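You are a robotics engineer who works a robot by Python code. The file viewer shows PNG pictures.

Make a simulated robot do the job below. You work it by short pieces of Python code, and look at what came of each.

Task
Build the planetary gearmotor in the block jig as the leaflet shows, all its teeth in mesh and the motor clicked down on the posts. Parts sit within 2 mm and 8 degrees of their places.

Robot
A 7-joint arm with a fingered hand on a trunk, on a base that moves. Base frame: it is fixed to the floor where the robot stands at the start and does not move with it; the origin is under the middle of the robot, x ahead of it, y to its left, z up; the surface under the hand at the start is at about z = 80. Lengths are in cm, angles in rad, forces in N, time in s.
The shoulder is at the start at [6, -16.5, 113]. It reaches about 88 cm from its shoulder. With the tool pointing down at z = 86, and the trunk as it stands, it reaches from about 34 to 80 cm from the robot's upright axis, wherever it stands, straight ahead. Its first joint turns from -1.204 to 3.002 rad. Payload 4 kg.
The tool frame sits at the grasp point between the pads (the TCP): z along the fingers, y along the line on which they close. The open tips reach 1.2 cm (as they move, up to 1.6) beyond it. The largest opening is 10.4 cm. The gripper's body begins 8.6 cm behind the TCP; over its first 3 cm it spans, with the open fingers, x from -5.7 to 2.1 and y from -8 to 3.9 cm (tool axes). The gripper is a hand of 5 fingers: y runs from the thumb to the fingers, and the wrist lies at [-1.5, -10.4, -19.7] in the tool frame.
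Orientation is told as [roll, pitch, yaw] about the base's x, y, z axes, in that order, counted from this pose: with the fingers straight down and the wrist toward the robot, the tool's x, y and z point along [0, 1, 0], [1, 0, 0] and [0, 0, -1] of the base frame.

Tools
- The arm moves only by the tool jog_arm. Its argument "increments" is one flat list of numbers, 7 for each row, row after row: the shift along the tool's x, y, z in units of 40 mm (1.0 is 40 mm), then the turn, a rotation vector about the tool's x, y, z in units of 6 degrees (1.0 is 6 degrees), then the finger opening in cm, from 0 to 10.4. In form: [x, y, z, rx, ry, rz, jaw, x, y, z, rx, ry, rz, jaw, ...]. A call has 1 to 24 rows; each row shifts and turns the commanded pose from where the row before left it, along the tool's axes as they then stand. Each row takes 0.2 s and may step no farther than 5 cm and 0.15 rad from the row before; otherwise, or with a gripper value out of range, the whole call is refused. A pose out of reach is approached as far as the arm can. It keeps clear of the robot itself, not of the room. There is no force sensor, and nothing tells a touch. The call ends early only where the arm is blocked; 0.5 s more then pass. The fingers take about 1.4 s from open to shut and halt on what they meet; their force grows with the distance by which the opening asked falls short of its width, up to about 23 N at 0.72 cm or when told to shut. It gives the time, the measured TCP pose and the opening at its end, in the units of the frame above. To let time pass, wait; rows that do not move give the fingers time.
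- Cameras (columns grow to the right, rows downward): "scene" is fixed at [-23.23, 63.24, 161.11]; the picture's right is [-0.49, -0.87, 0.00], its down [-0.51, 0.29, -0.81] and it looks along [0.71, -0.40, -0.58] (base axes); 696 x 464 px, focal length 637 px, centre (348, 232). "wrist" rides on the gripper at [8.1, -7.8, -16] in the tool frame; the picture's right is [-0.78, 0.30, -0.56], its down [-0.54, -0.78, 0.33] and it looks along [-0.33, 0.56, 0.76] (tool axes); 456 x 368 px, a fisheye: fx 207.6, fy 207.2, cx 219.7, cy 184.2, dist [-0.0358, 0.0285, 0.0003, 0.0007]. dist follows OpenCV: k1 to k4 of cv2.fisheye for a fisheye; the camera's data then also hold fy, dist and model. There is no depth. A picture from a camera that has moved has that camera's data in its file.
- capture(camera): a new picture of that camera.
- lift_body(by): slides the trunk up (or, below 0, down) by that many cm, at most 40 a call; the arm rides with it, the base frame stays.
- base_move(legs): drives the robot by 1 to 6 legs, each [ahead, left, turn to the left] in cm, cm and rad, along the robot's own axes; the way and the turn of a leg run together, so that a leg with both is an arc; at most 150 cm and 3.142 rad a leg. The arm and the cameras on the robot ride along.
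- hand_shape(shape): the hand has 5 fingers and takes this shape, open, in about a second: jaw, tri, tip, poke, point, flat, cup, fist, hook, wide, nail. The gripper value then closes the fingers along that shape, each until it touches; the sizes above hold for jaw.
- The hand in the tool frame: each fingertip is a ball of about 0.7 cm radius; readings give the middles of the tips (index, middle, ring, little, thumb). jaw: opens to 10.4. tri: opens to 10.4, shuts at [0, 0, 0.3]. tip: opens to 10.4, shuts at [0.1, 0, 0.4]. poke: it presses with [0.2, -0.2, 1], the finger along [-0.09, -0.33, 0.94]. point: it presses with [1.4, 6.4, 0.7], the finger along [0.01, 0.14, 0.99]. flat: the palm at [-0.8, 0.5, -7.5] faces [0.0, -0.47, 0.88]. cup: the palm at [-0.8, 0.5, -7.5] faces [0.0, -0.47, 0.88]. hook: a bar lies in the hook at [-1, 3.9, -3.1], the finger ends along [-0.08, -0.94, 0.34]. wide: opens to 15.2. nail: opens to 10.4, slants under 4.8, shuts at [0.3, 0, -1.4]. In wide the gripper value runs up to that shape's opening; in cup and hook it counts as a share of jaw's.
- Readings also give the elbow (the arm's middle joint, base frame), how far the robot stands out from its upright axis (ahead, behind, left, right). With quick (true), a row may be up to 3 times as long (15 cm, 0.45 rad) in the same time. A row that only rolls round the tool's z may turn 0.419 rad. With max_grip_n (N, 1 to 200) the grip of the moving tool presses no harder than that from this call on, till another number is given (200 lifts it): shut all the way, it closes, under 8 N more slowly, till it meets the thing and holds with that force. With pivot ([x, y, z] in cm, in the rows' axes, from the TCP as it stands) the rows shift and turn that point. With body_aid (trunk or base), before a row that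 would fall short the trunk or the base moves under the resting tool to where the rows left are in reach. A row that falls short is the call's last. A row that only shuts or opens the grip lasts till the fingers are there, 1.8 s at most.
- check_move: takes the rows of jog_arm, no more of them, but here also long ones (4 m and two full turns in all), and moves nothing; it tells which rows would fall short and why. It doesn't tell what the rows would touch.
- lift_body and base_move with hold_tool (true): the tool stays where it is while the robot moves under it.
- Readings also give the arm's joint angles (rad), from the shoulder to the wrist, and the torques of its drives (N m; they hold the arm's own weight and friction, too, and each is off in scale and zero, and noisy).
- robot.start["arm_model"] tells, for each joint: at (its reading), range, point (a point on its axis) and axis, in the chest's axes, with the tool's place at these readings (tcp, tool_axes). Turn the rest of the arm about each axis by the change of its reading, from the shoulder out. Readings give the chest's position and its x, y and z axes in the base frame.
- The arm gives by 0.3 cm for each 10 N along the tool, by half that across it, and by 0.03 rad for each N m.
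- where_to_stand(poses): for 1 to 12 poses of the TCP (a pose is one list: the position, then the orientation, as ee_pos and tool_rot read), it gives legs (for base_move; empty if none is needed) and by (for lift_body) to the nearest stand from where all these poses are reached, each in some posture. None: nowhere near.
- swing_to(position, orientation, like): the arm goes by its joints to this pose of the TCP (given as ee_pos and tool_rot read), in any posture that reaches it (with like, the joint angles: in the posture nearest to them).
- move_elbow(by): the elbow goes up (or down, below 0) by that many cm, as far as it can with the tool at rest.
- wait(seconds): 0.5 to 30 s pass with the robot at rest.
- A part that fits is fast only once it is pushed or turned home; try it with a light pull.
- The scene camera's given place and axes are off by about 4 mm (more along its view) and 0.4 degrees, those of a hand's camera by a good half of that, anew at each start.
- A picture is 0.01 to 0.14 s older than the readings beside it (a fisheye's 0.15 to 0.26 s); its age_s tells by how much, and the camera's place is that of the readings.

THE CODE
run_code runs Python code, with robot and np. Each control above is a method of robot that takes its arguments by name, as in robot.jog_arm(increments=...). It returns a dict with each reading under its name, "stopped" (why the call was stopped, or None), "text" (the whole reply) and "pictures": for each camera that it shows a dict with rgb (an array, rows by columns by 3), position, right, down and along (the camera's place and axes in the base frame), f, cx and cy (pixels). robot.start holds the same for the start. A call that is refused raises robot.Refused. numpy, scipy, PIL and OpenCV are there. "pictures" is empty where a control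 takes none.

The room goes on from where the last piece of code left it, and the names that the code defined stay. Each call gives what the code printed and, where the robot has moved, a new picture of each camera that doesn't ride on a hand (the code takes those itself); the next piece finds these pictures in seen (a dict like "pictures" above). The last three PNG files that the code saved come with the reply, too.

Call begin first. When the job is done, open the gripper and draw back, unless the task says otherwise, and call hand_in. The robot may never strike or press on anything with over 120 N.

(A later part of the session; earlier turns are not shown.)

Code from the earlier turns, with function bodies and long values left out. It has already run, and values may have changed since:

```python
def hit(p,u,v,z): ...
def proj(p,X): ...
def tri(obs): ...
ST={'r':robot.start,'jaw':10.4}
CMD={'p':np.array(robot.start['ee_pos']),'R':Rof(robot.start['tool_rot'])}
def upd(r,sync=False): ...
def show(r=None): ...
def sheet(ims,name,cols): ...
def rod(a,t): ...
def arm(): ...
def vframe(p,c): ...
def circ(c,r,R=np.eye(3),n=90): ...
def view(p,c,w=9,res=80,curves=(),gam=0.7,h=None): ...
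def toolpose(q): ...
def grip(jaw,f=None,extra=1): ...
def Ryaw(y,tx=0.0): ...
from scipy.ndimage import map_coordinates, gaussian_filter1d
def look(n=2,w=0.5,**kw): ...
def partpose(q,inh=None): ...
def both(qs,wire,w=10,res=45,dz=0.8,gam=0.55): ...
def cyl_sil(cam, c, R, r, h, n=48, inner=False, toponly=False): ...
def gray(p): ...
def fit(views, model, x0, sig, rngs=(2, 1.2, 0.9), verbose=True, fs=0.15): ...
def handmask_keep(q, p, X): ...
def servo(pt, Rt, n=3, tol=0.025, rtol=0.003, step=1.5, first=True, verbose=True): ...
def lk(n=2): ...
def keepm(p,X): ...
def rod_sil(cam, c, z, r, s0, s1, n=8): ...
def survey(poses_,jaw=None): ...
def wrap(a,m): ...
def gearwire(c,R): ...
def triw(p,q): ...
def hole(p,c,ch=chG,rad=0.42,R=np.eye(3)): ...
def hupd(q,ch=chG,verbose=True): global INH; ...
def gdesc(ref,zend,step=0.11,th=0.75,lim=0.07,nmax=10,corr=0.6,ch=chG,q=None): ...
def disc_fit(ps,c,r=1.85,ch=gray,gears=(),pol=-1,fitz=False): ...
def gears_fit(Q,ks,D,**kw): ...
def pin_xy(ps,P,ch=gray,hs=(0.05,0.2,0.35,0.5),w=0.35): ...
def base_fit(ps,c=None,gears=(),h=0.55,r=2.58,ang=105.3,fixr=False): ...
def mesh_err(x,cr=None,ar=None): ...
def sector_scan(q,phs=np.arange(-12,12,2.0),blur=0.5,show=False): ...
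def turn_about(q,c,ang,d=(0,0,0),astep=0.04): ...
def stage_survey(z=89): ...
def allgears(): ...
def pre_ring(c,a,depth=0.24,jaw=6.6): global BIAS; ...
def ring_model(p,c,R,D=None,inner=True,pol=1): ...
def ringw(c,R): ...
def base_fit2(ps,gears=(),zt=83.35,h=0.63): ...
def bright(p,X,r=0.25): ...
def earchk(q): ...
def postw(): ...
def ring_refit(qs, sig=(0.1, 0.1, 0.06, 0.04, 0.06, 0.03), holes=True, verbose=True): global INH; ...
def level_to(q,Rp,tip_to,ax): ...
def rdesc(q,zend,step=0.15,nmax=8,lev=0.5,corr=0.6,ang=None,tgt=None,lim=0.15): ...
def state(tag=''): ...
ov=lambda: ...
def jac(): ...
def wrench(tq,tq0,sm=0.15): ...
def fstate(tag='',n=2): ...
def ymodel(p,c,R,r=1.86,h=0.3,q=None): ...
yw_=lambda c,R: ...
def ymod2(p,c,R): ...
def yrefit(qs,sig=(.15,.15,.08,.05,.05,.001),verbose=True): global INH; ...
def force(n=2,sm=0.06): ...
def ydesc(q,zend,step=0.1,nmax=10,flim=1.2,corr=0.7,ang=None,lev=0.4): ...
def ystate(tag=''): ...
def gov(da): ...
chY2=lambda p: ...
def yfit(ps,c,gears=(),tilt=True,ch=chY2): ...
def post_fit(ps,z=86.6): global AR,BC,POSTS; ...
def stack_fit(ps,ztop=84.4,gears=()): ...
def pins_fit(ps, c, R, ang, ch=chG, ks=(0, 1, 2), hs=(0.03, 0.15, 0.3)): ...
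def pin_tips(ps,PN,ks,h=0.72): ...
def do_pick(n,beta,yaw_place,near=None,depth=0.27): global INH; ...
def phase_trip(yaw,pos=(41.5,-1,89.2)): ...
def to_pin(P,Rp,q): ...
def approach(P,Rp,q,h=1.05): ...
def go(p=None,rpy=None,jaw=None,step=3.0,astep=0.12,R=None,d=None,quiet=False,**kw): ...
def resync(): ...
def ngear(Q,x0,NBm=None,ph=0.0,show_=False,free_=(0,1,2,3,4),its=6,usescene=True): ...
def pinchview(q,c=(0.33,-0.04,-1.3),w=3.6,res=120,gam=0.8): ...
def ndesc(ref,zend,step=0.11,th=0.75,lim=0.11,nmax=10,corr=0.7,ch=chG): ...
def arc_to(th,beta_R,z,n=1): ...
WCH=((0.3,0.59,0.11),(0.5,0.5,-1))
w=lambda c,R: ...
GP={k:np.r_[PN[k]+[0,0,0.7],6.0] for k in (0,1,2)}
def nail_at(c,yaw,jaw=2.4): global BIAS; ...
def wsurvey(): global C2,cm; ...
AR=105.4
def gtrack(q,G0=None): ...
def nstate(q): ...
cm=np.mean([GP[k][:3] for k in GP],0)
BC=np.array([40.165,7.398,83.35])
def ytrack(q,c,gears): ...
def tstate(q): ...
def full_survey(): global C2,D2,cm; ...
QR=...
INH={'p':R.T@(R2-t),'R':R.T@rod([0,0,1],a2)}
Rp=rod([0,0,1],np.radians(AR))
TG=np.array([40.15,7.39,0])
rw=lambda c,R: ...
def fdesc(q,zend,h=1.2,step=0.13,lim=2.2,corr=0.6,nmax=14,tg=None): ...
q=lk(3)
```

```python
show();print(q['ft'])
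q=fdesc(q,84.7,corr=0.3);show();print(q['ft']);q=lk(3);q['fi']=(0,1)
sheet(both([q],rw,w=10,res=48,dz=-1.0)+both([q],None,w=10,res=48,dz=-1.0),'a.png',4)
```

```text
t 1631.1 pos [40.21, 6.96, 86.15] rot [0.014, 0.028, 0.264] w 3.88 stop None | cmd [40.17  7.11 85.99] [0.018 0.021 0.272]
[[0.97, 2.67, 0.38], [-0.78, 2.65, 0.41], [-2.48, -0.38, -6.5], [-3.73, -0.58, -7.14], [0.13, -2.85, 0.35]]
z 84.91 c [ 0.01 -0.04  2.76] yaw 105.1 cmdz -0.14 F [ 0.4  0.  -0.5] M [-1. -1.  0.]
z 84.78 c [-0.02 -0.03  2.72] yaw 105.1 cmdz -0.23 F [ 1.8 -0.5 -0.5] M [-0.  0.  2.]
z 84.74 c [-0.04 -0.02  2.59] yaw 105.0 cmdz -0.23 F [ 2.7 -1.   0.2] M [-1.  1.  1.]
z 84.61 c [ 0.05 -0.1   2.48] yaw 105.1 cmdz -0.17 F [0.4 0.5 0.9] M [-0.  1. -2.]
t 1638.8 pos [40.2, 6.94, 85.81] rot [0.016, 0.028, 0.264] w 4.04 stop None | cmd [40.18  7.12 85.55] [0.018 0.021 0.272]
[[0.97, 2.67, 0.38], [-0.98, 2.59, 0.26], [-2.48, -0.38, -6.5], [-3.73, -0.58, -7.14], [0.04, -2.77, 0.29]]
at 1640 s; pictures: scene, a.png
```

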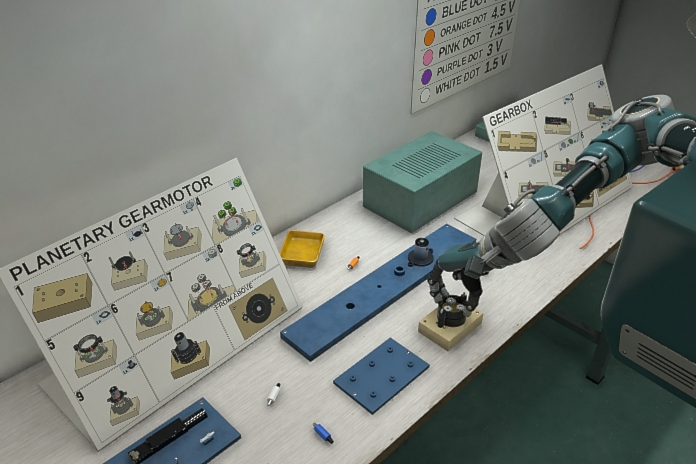

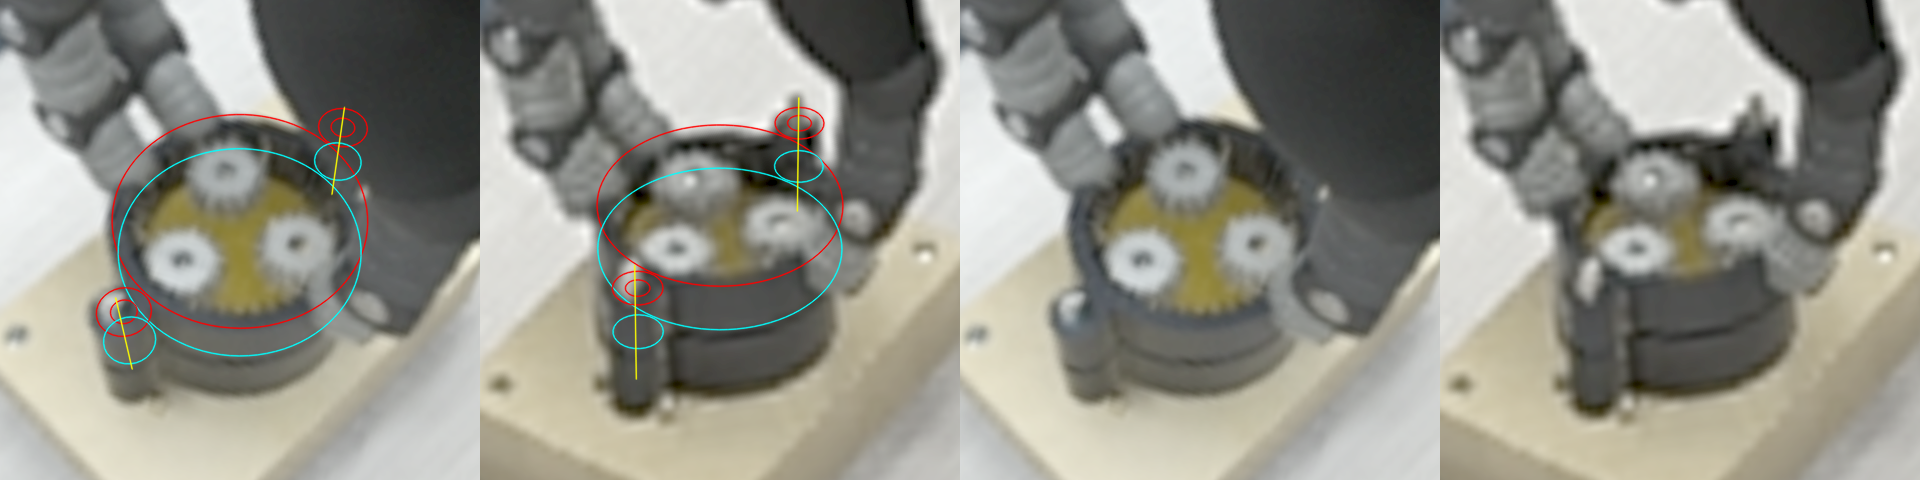

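```python
for i in range(3):
    go(d=[-0.01,0.02,-0.08],quiet=True);q=fstate('press')
    if q['w'][2]>2: break
grip(6.2,7,2);go(d=[0,0,1.2],step=0.3,quiet=True);go(d=[0,0,3],step=1,quiet=True);grip(2.5,7,1);show()
Q3=survey([((46.5,10,90),1.3),((44,11,90),0.8),((45.8,7,90),0.75),((43.8,5.5,90),1.05),((43.8,3.5,90),0.1),((41,1.5,90),-0.4),((39,7,90),0.3),((40,4,89.5),0.9)])
for p in Q3: p['fi']=(0,1)
Rr=rod([0,0,1],np.radians(AR));cr=np.r_[BC[:2],85.75]
sheet([view(p,cr-[0,0,0.7],9,53,ringw(cr,Rr),gam=0.6) for p in Q3],'a.png',4)
sheet([view(p,cr-[0,0,0.7],9,53,gam=0.6) for p in Q3[:7]+[Q3[4]['S']]],'b.png',4)
```

```text
press c [ 0.07 -0.11  2.43] yaw 105.1 cmdz -0.2 F [-0.   0.5  2.6] M [-1. -1.  1.]
w 6.14 [[0.87, 3.69, 0.4], [-0.86, 3.78, 0.37], [-2.43, -0.71, -5.5], [-3.56, -0.82, -6.25], [0.03, -3.88, 0.39]] None
w 2.59 [[0.93, 1.9, 0.38], [-0.88, 1.91, 0.39], [-2.47, -0.73, -5.47], [-3.64, -0.92, -6.22], [0.02, -2.0, 0.26]] None
t 1647.3 pos [40.12, 6.93, 89.82] rot [0.015, 0.028, 0.263] w 2.59 stop None | cmd [40.17  7.14 89.67] [0.018 0.021 0.272]
at 1664 s; pictures: scene, a.png, b.png
```

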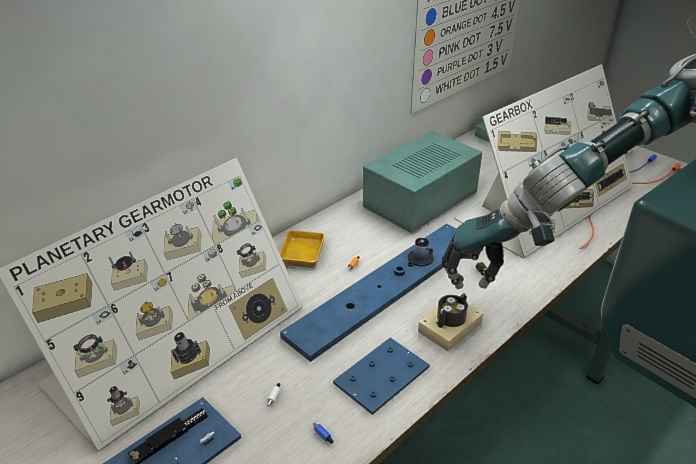

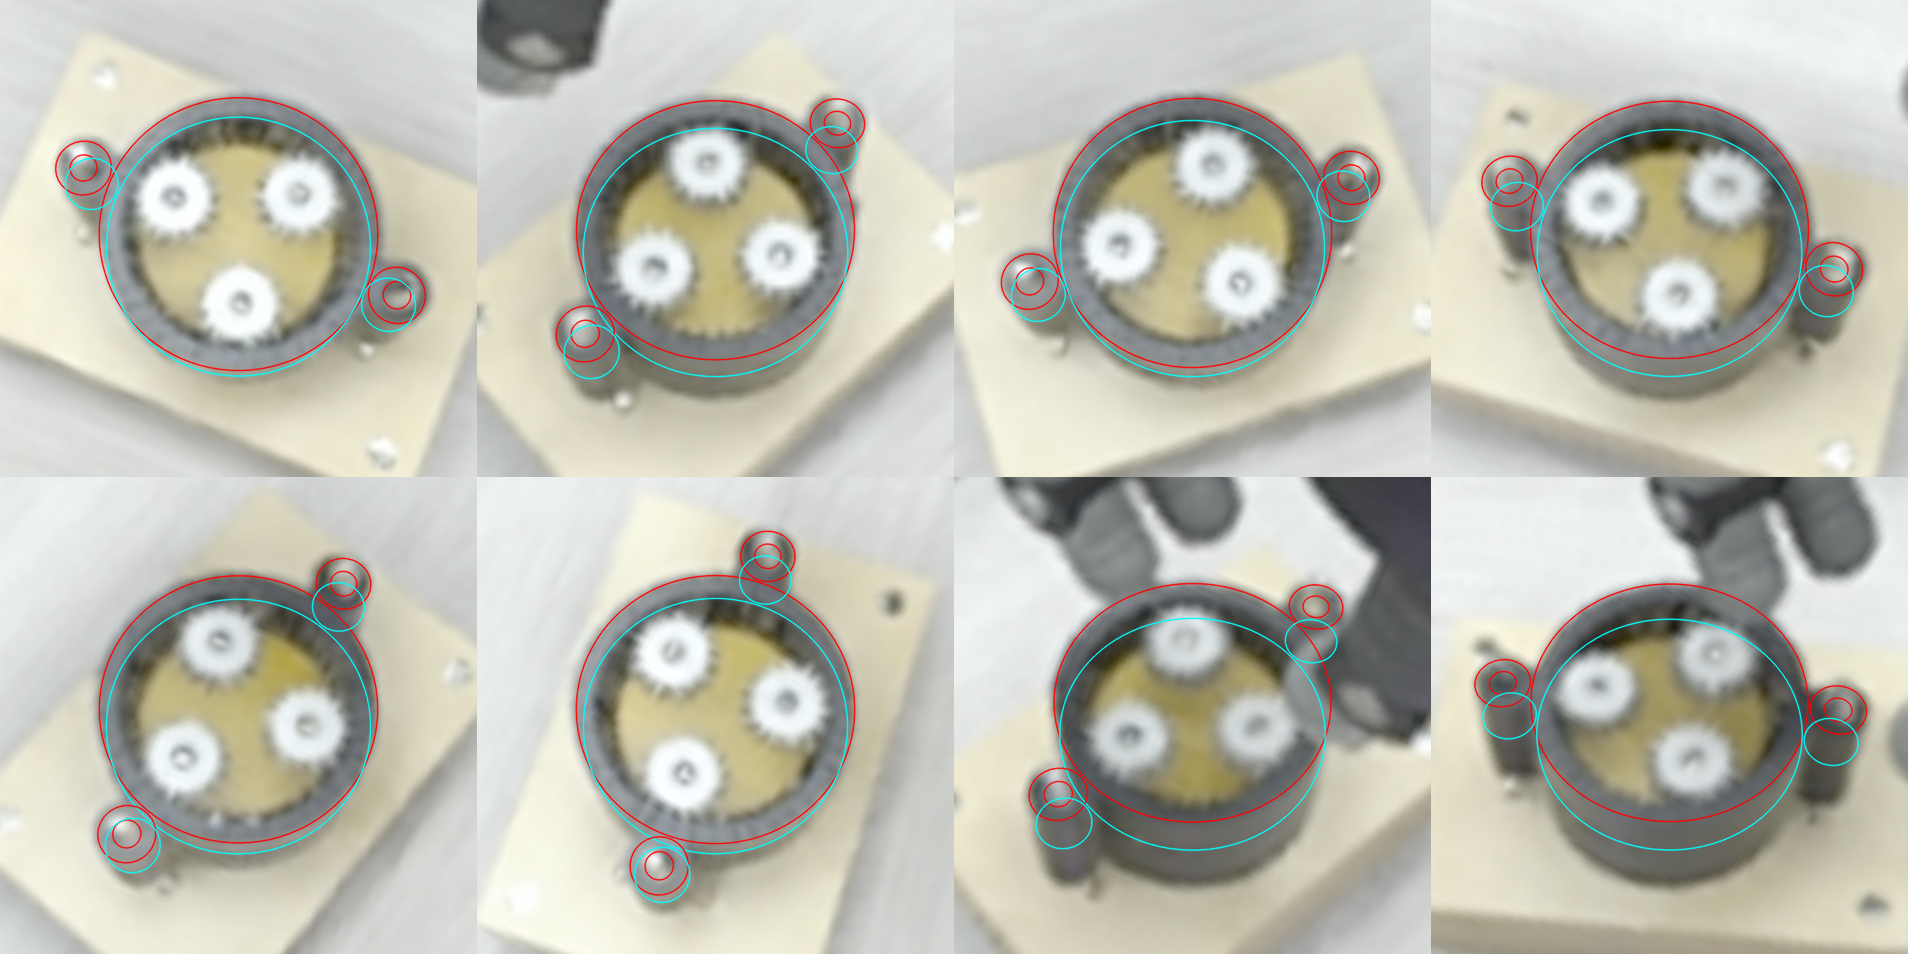

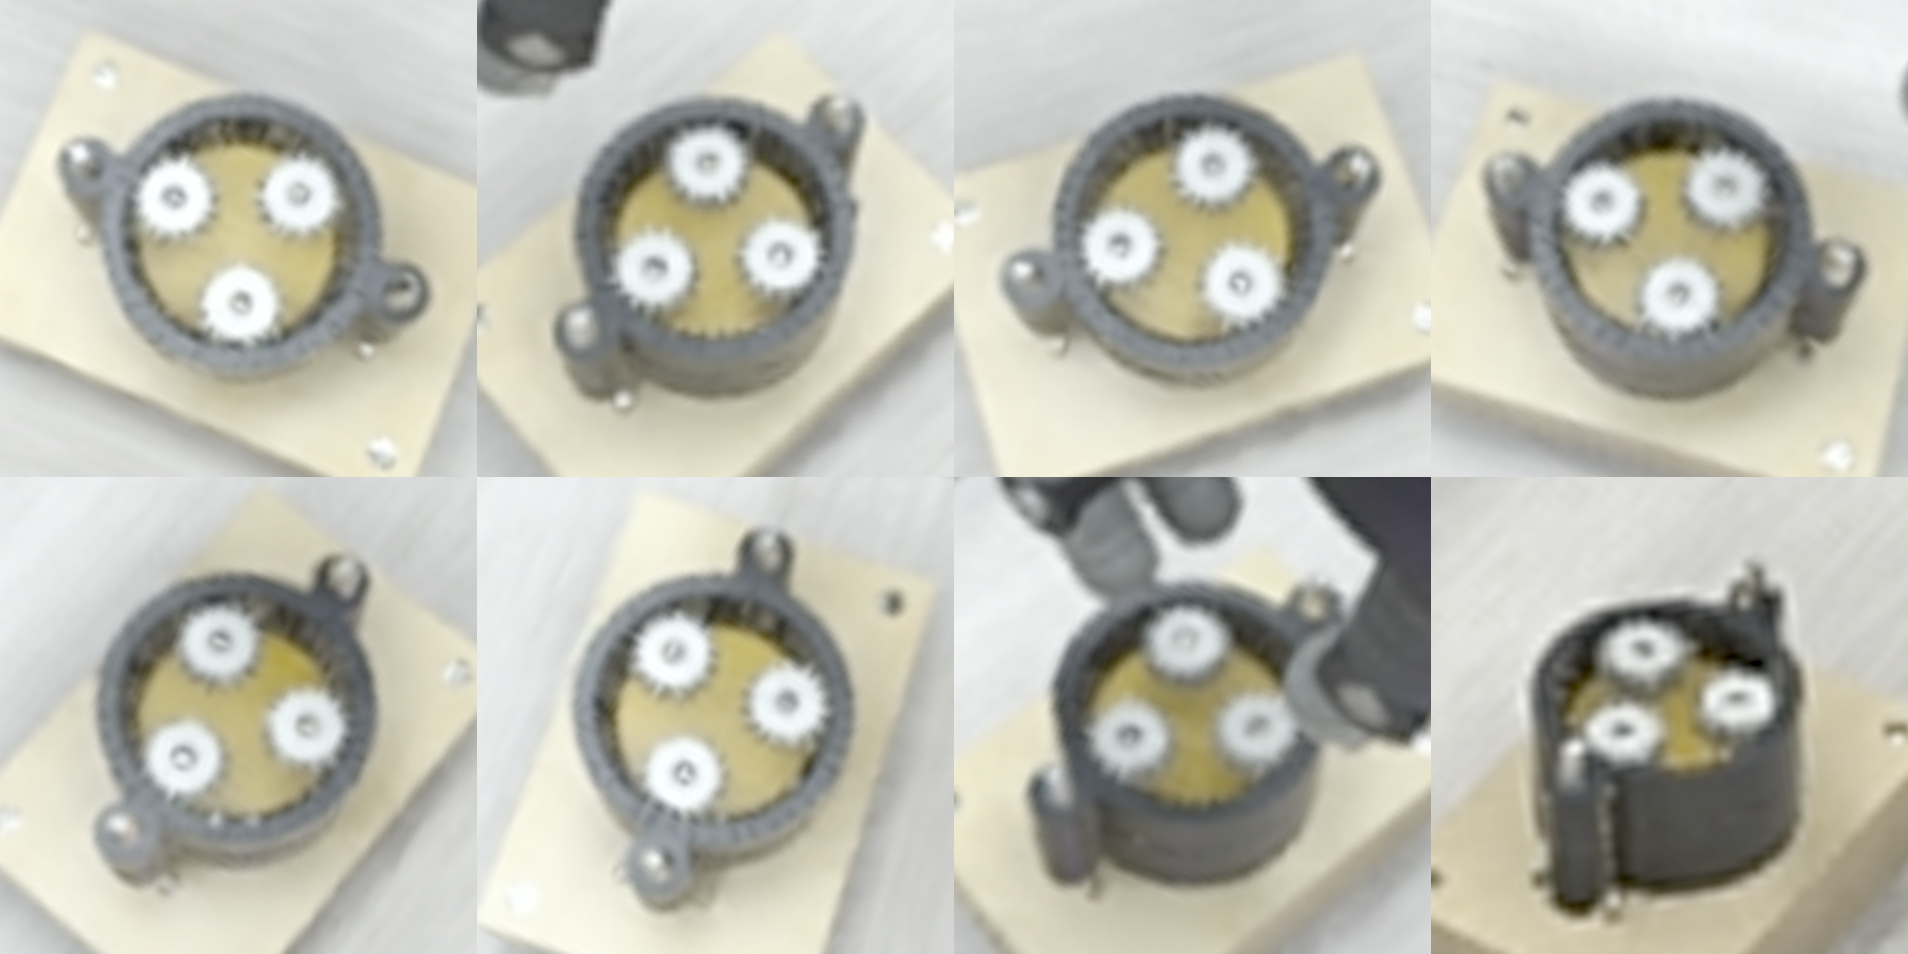

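```python
def top_fit(ps,z=85.7):
    def model(x,p):
        c=np.r_[x[:2],x[3]];R=rod([0,0,1],x[4]);cam=p['position'];X,T,N=cyl_sil(cam,c,R,x[2],x[3]-82.72,n=72);keep=keepm(p,X)&(handmask_keep(p,p,X) if 'ft' in p else True);a=np.degrees(np.arctan2(N@R[:,1],N@R[:,0]));keep&=np.abs(wrap(a,180))>25
        o=[(X,T,N,1,gray,10,keep)]
        for s in (1,-1):
            ce=c+s*3.1*R[:,0];X,T,N=rod_sil(cam,ce,R[:,2],x[5],-2.2,-0.1,n=8);keep=((N@R[:,0])*s>0.0)&keepm(p,X);o.append((X,T,N,1,gray,14,keep))
            X,T,N=cyl_sil(cam,ce,R,x[5],3.0,n=24);keep=((N@R[:,0])*s>0.0)&keepm(p,X)&(X[:,2]>85);uv=proj(p,X);sc=np.linalg.norm(proj(p,c+0.1*vframe(p,c)[1])-proj(p,c))/0.1
            for zz in (0.3,0.6,0.9): keep&=np.linalg.norm(uv-proj(p,ce+[0,0,zz]),axis=1)>sc*0.36
            o.append((X,T,N,1,gray,14,keep))
        return o
    return fit(ps,model,np.r_[BC[:2],2.58,z,np.radians(AR),0.52],[.2,.2,0.03,0.2,0.05,0.03])
x=top_fit(Q3);print(np.degrees(x[4]))
C2=np.r_[x[:2],84.85];D2=[(C2,1.86),(C2+[0,0,0.85],2.1)]
for k in GP: GP[k][:2]+=C2[:2]-cm[:2]
gears_fit(Q3[:6],[0,1,2],D2,chs=WCH);cm=np.mean([GP[k][:3] for k in GP],0);print(cm)
print([(float(mesh_err(GP[k],C2,np.degrees(x[4]))[0])) for k in GP])
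sheet([view(p,cm,6,80,sum([gearwire(GP[k][:3],rod([0,0,1],np.radians(GP[k][3]))) for k in GP],[]),gam=0.8) for p in Q3[:6]],'a.png',3)
```

```text
fit n 472 med 0.105 x [40.222, 7.389, 2.597, 85.679, 1.837, 0.551] sd [0.003, 0.002, 0.003, 0.013, 0.002, 0.004]
105.24554690421915
  centre [39.989  8.742 85.516] phase 5.0 per view [4.7 5.6 5.8 3.5 4.9 5.2] [0.11 0.09 0.09 0.07 0.06 0.04] cost [0.76 0.78 0.79 0.8  0.76 0.82]
0 r 1.373 ang 99.8 z 0.666
  centre [39.168  6.545 85.493] phase 10.4 per view [10.5 10.4 10.7 10.1 10.9 10. ] [0.06 0.09 0.09 0.06 0.07 0.1 ] cost [0.83 0.89 0.84 0.77 0.81 0.77]
1 r 1.35 ang 98.7 z 0.643
  centre [41.437  6.935 85.527] phase 8.4 per view [7.6 8.5 8.4 8.1 9.2 8.6] [0.1  0.11 0.11 0.07 0.08 0.11] cost [0.81 0.74 0.74 0.73 0.77 0.91]
2 r 1.297 ang 99.5 z 0.677
[40.19809435  7.40739583 85.51190976]
[-0.028, 0.018, 0.011]
at 1664 s; pictures: a.png
```

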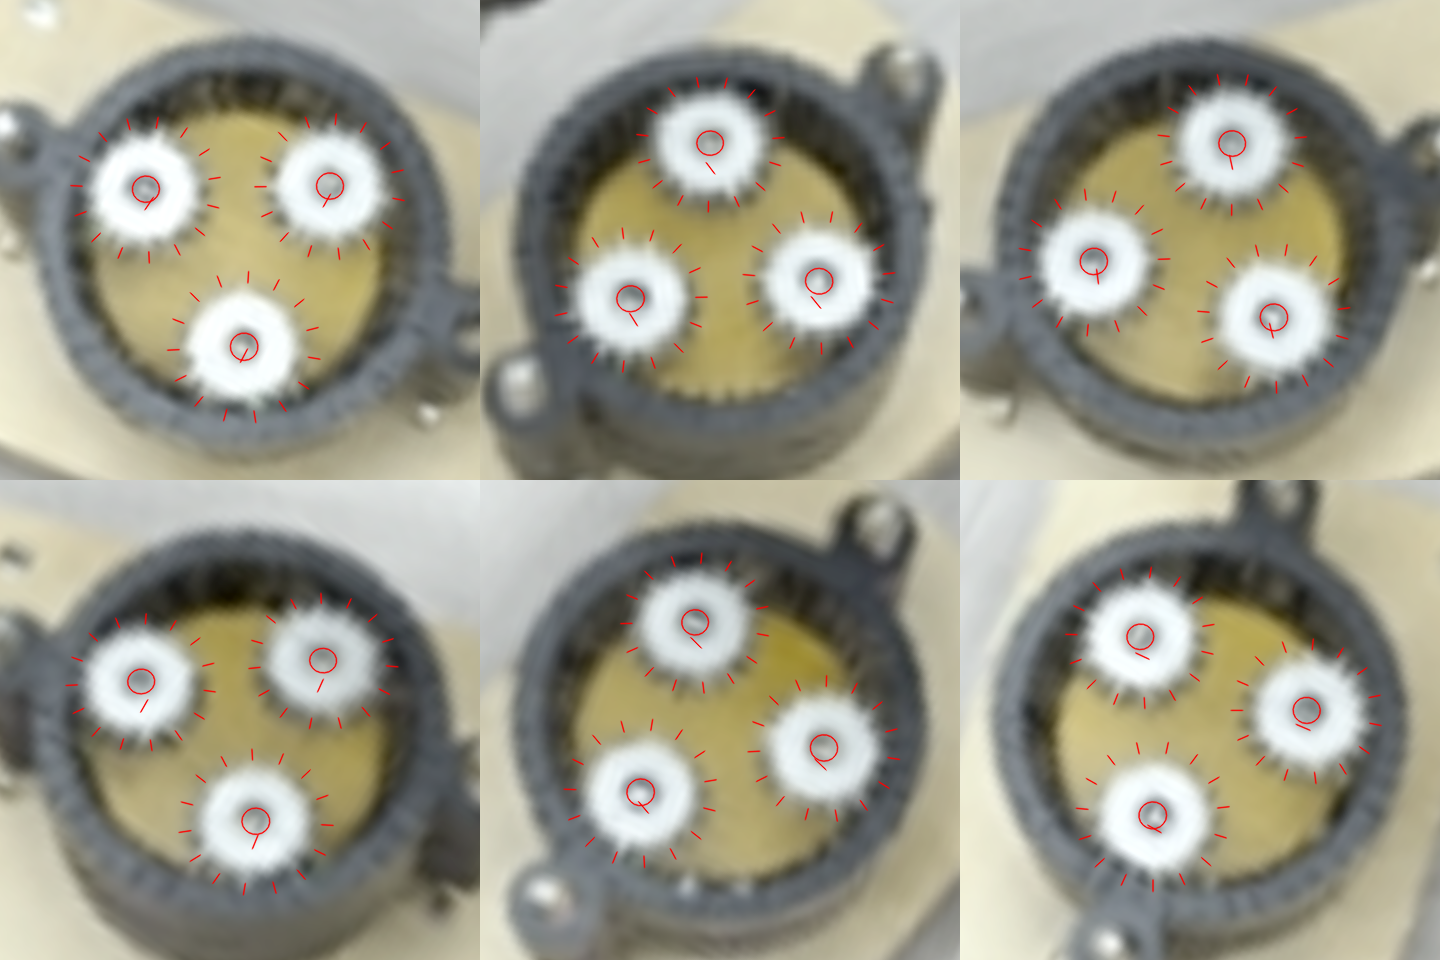

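```python
BC=np.array([40.215,7.39,83.35]);AR=105.3;POSTS=[BC+s*3.1*np.array([np.cos(np.radians(AR)),np.sin(np.radians(AR)),0]) for s in (1,-1)];PTOP=np.r_[BC[:2],86.6]
go(d=[0,0,1.5],quiet=True)
QM=survey([((56,2,91),0.9),((58,4,90.5),1.3),((55,0,91),0.3),((54,-1.5,90.5),-0.2),((52,3,88),0.5)])
for p in QM: p['fi']=(0,1)
arm()
sheet([view(p,[57.6,1.7,83.8],9,53,gam=0.55) for p in QM+[QM[-1]['S'],QR[3]['S'],Q3[0]['S']]],'a.png',4)
```

```text
q [1.454, 0.878, -1.887, 2.005, 0.681, -0.92, 1.21] elbow [35.98, -31.95, 119.02] wrist [ 43.2  -3.  108.1] clear leaflet/wall [20.2 40.4]
at 1676 s; pictures: scene, a.png
```

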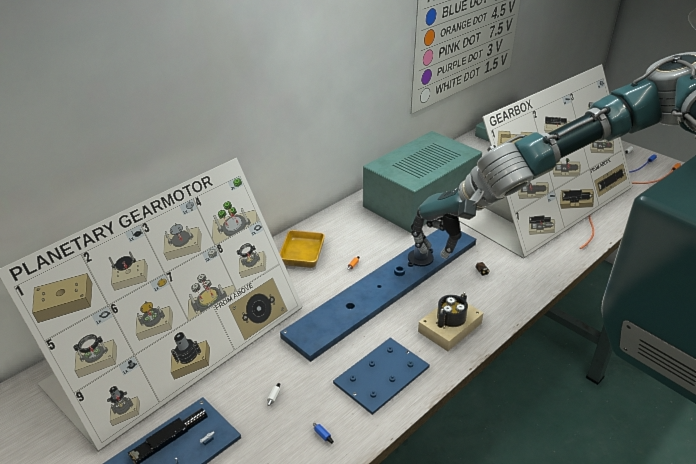

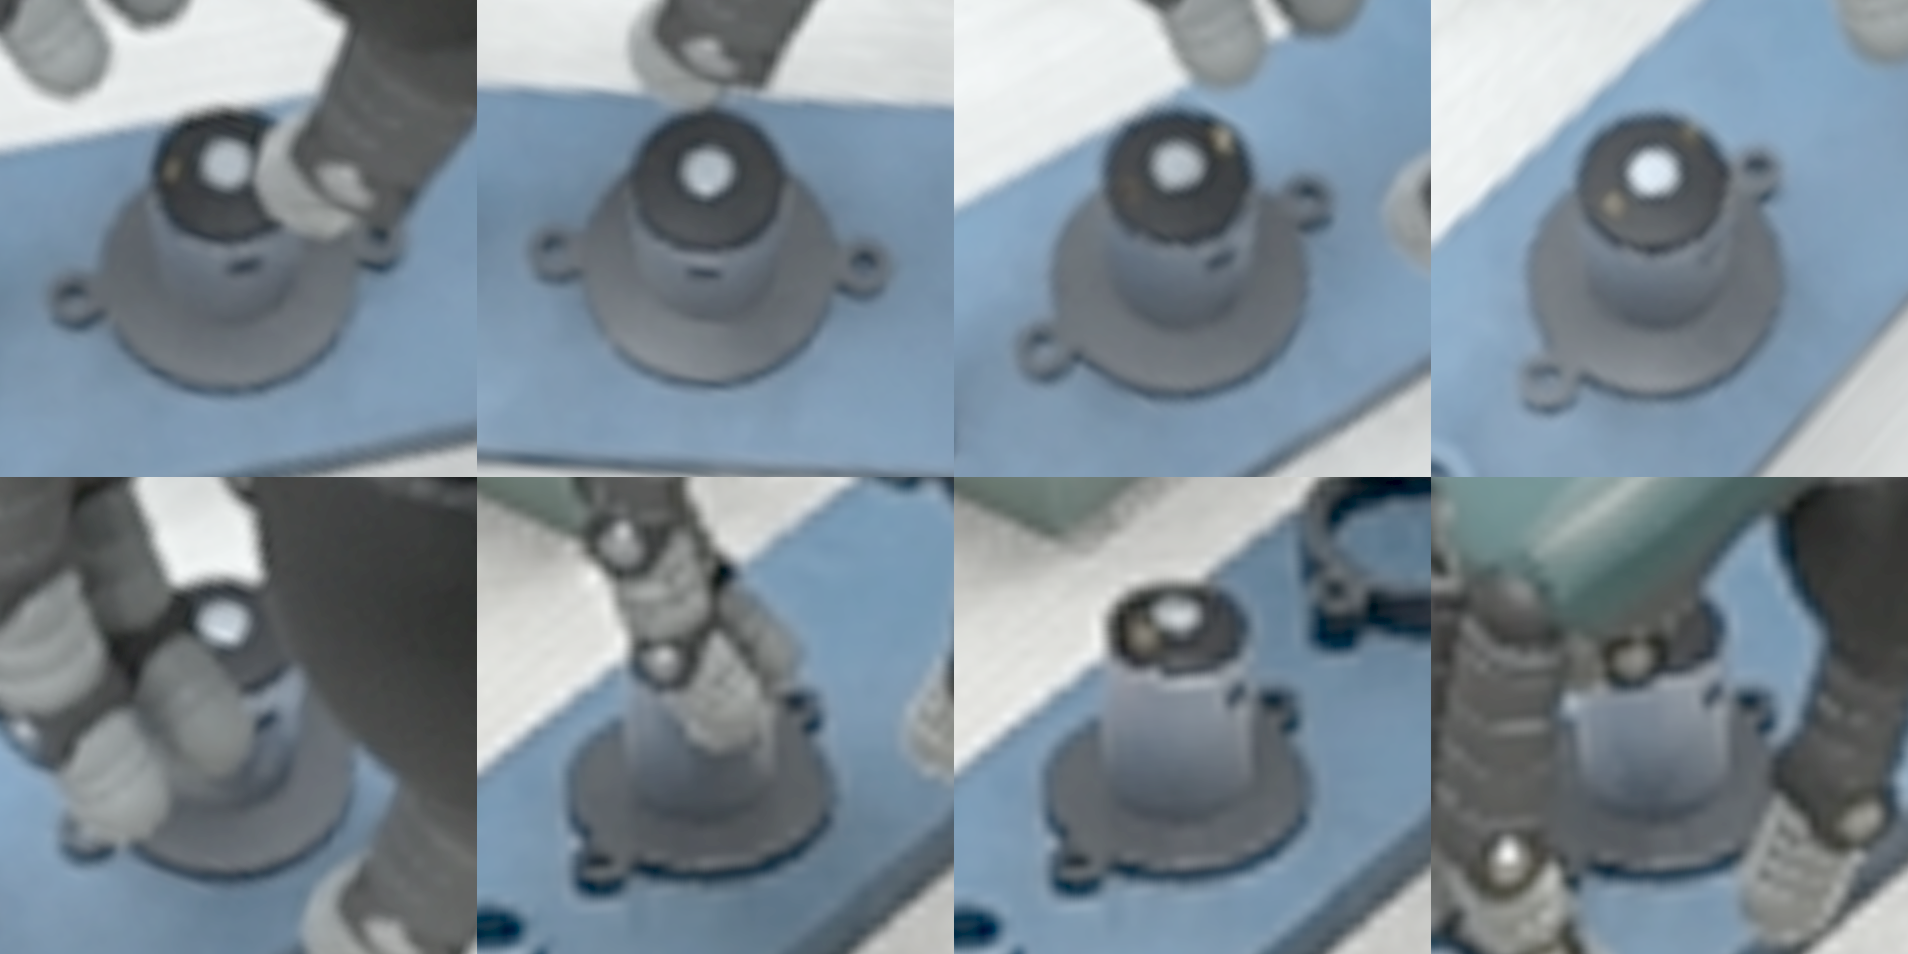

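```python
MV=QR+QM[1:4]+[QR[3]['S']]
chBR=lambda p:(p['rgb'][...,2].astype(float)-p['rgb'][...,0])
def dotc(p,X,r=0.7):
    t=np.linspace(-r,r,31);a,ex,ey=vframe(p,X);xx,yy=np.meshgrid(t,t);m=np.hypot(xx,yy)<=r;P=X+xx[m][:,None]*ex+yy[m][:,None]*ey;uv=proj(p,P);v=map_coordinates(p['rgb'][...,2].astype(float),[uv[:,1],uv[:,0]],order=3);lo,hi=np.percentile(v,[15,95]);w=((v-lo)/(hi-lo)-0.3).clip(0,0.4);return (p,*(uv*w[:,None]).sum(0)/w.sum())
X=np.array([57.6,1.7,86.2])
for it in range(4):
    ob=[dotc(p,X) for p in MV];X=tri(ob)[0]
print('dot',X.round(3),[ (hit(*o,X[2])-X)[:2].round(2).tolist() for o in ob]);DOT=X
def mmodel(x,p):
    c=np.r_[x[:2],x[3]];R=rod([0,0,1],x[4]);cam=p['position'];X,T,N=cyl_sil(cam,c,R,x[2],x[5],n=72);keep=keepm(p,X);a=np.degrees(np.arctan2(N@R[:,1],N@R[:,0]));keep&=np.abs(wrap(a,180))>18
    uv=proj(p,X);sc=np.linalg.norm(proj(p,c+0.1*vframe(p,c)[1])-proj(p,c))/0.1
    for h in np.arange(0,4.3,0.5): keep&=np.linalg.norm(uv-proj(p,c+[0,0,h]),axis=1)>sc*1.85
    o=[(X,T,N,1,chBR,4,keep)]
    for s in (1,-1):
        ce=c+s*x[7]*R[:,0];X,T,N=cyl_sil(cam,ce,R,x[6],x[5],n=24);keep=((N@R[:,0])*s>-0.2)&keepm(p,X);o.append((X,T,N,1,chBR,4,keep))
    return o
xm=fit(MV,mmodel,np.r_[DOT[:2],2.5,82.05,np.radians(105),0.33,0.52,3.1],[.2,.2,.1,.2,.1,.1,.05,.05]);print(np.degrees(xm[4]))
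def cmodel(x,p):
    c=x[:3];X,T,N=cyl_sil(p['position'],c,np.eye(3),x[3],0,n=48,toponly=True);return [(X,T,N,1,gray,6,keepm(p,X))]
xc=fit(MV,cmodel,np.r_[DOT[:2],DOT[2]-0.2,1.3],[.2,.2,.3,.2])
MD={'rf':xm[2],'hf':xm[5],'re':xm[6],'rc':xc[3],'hc':xc[2]-xm[3],'hd':DOT[2]-xm[3]};print(MD)
def motw(c,R):
    u_=R[:,2];return [circ(c,MD['rf'],R),(circ(c-MD['hf']*u_,MD['rf'],R),(0,255,255)),circ(c,MD['rc'],R),circ(c+MD['hc']*u_,MD['rc'],R),circ(c+MD['hd']*u_,0.42,R)]+[circ(c+s*3.1*R[:,0],r,R,30) for s in (1,-1) for r in (0.22,MD['re'])]
MC=np.r_[xm[:2],xm[3]];MA=xm[4]
sheet([view(p,[57.6,1.7,83.8],9,53,motw(MC,rod([0,0,1],MA)),gam=0.55) for p in MV],'a.png',4)
```

```text
dot [57.705  1.917 86.447] [[-0.03, 0.01], [-0.0, 0.02], [-0.0, -0.03], [0.04, -0.04], [-0.06, -0.06], [-0.05, 0.04], [-0.02, 0.06], [0.16, -0.07]]
fit n 524 med 0.117 x [57.804, 1.906, 2.587, 82.173, 1.839, 0.339, 0.573, 3.096] sd [0.005, 0.003, 0.004, 0.02, 0.001, 0.024, 0.007, 0.008]
105.39052904750959
fit n 349 med 0.185 x [57.794, 1.9, 85.849, 1.401] sd [0.006, 0.003, 0.014, 0.002]
{'rf': np.float64(2.5870250427842234), 'hf': np.float64(0.33850460921053943), 're': np.float64(0.5734962054650207), 'rc': np.float64(1.4009472903906033), 'hc': np.float64(3.6763080389942075), 'hd': np.float64(4.273843824992383)}
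at 1676 s; pictures: a.png
```

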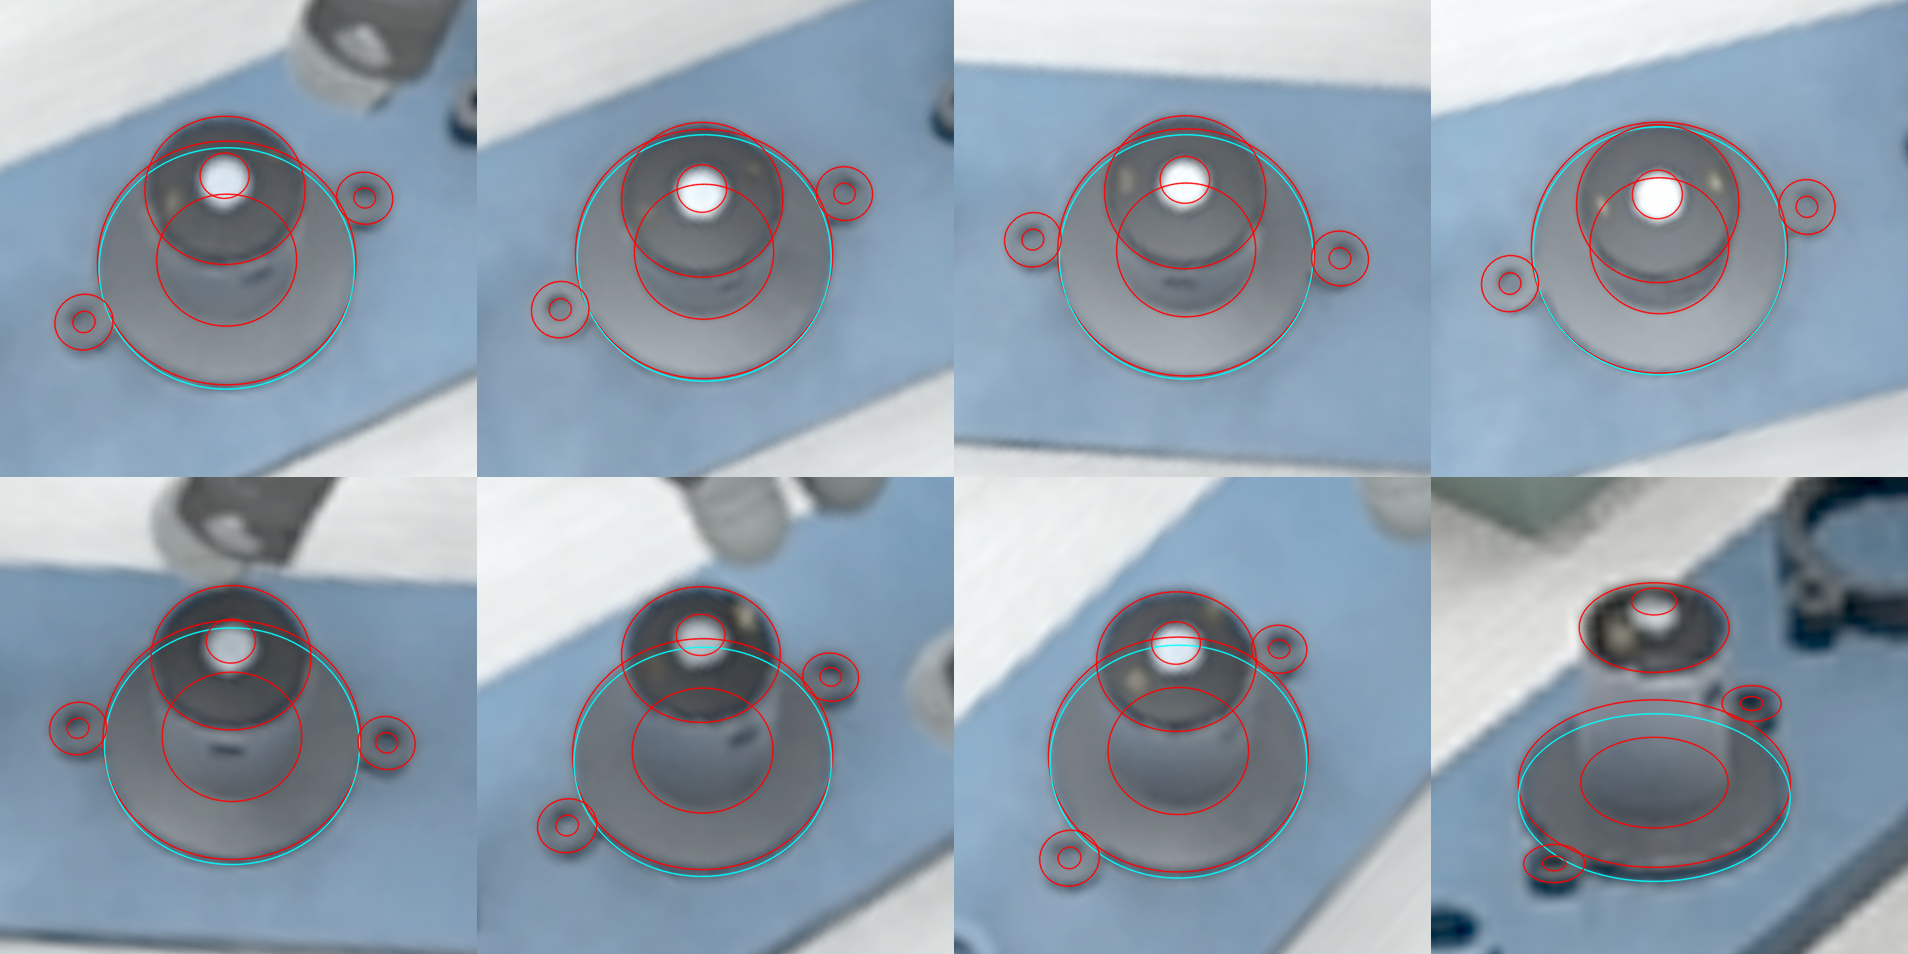

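```python
MD['hd']=4.05;MD['hf']=0.38
Rg=Ryaw(MA-np.pi/2);tp=MC+[0,0,1.75]-Rg@np.array([0.22,0.13,0.16])
go(d=[0,0,3],quiet=True);go([tp[0],tp[1],91],R=Rg,jaw=4.6,quiet=True);grip(4.6,10,2)
go(tp+[0,0,4.2],step=1.2,quiet=True);q=look(2);BIAS={'p':CMD['p']-toolpose(q)[0],'R':CMD['R']@toolpose(q)[1].T};arm()
q=servo(tp+[0,0,3.4],Rg,n=1,tol=0.07,rtol=0.004,verbose=False)
free=np.mean([upd(robot.wait(seconds=0.5))['joint torques'] for i in range(2)],0)
q=servo(tp,Rg,n=4,tol=0.055,rtol=0.01,step=0.6);q=lk(3);print(force(1).round(1),q['ft']);arm()
sheet([view(p,MC+[0,0,1.8],11,55,motw(MC,rod([0,0,1],MA)),gam=0.6) for p in (q,q['S'])],'a.png',2)
```

```text
w 4.55 [[0.86, 3.01, 0.37], [-0.78, 2.97, 0.39], [-2.47, -0.73, -5.47], [-3.57, -0.87, -6.24], [-0.04, -3.11, 0.28]] None
q [1.428, 0.831, -1.813, 1.845, 0.719, -0.993, 1.297] elbow [36.77, -30.74, 118.29] wrist [ 47.7  -2.5 108.4] clear leaflet/wall [17.2 35.8]
  err [-0.075  0.023 -0.053] [0.0042 0.003  0.0045]
  err [-0.028 -0.019 -0.002] [-0.0036  0.0049  0.0049]
[ 0.7  0.6 -0.8 -2.1  1.5 -3.2] [[0.86, 3.01, 0.37], [-0.78, 2.97, 0.39], [-2.47, -0.73, -5.47], [-3.57, -0.87, -6.24], [-0.04, -3.11, 0.28]]
q [1.328, 0.801, -1.815, 1.78, 0.616, -0.934, 1.337] elbow [36.41, -30.15, 115.98] wrist [ 47.6  -2.5 103.9] clear leaflet/wall [16.6 35.9]
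at 1688 s; pictures: scene, a.png
```

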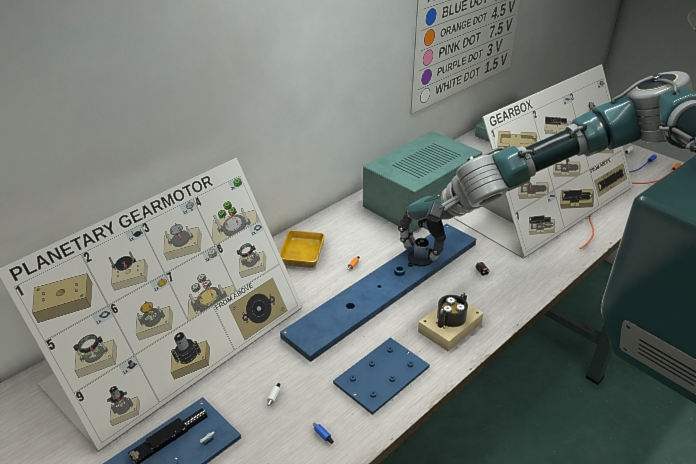

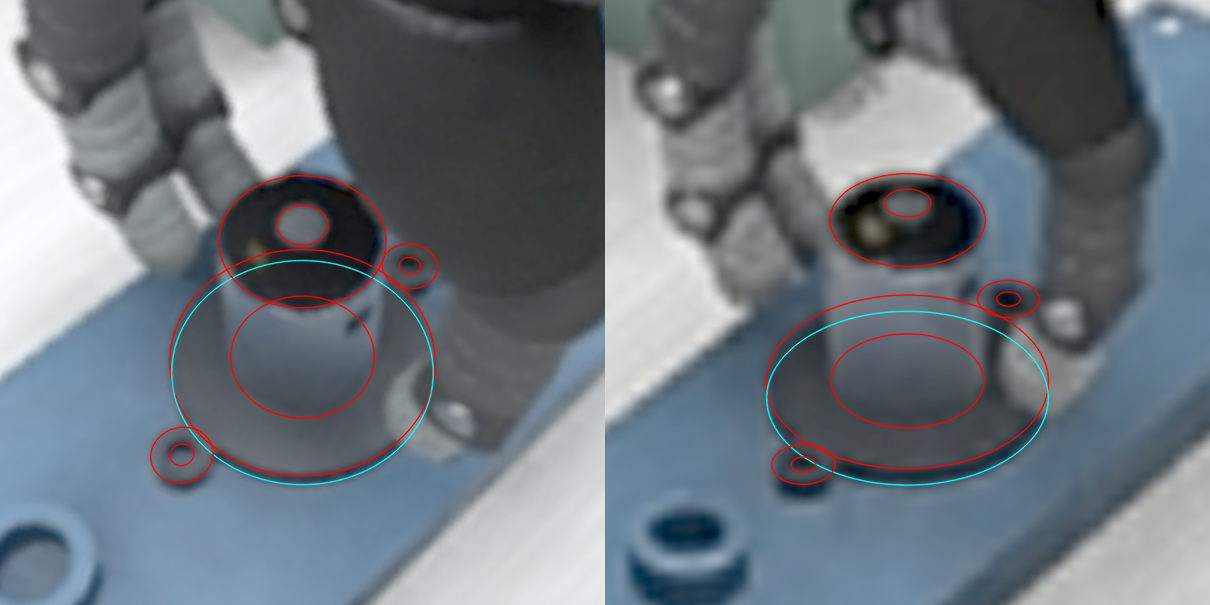

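```python
grip(3.4,10,1);grip(0,10,3);q0=lk(4);q0['fi']=(0,1);print(force(1).round(1))
t,R=toolpose(q0);INH={'p':R.T@(MC-t),'R':R.T@rod([0,0,1],MA)};print(INH['p'])
go(d=[0,0,0.6],step=0.2,quiet=True);q1=lk(4);print(force(1).round(1),ST['r']['width'])
go(d=[0,0,1.6],step=0.3,quiet=True);q2=lk(4);print(force(1).round(1),ST['r']['width'],q2['ft'])
sheet(both([q0,q1,q2],motw,w=10,res=55,dz=1.5),'a.png',3)
```

```text
w 3.44 [[0.79, 2.53, 0.43], [-0.88, 2.39, 0.27], [-2.47, -0.73, -5.47], [-3.57, -0.87, -6.24], [-0.04, -2.46, 0.3]] None
w 2.22 [[0.88, 1.79, 0.42], [-0.96, 1.67, 0.43], [-2.51, -0.53, -6.55], [-3.62, -0.62, -7.0], [0.04, -1.8, 0.28]] None
[ 0.4  0.2 -1.  -0.6  2.8 -1.1]
[0.21762661 0.09643104 1.88349866]
[ 0.4 -0.  -1.3 -1.5  0.5  2.2] 2.12
[ 0.5  0.2 -1.5 -0.8 -0.1 -0.2] 2.15 [[0.88, 1.79, 0.42], [-0.96, 1.67, 0.43], [-2.6, -0.44, -6.7], [-3.66, -0.59, -7.05], [0.04, -1.8, 0.28]]
at 1697 s; pictures: scene, a.png
```

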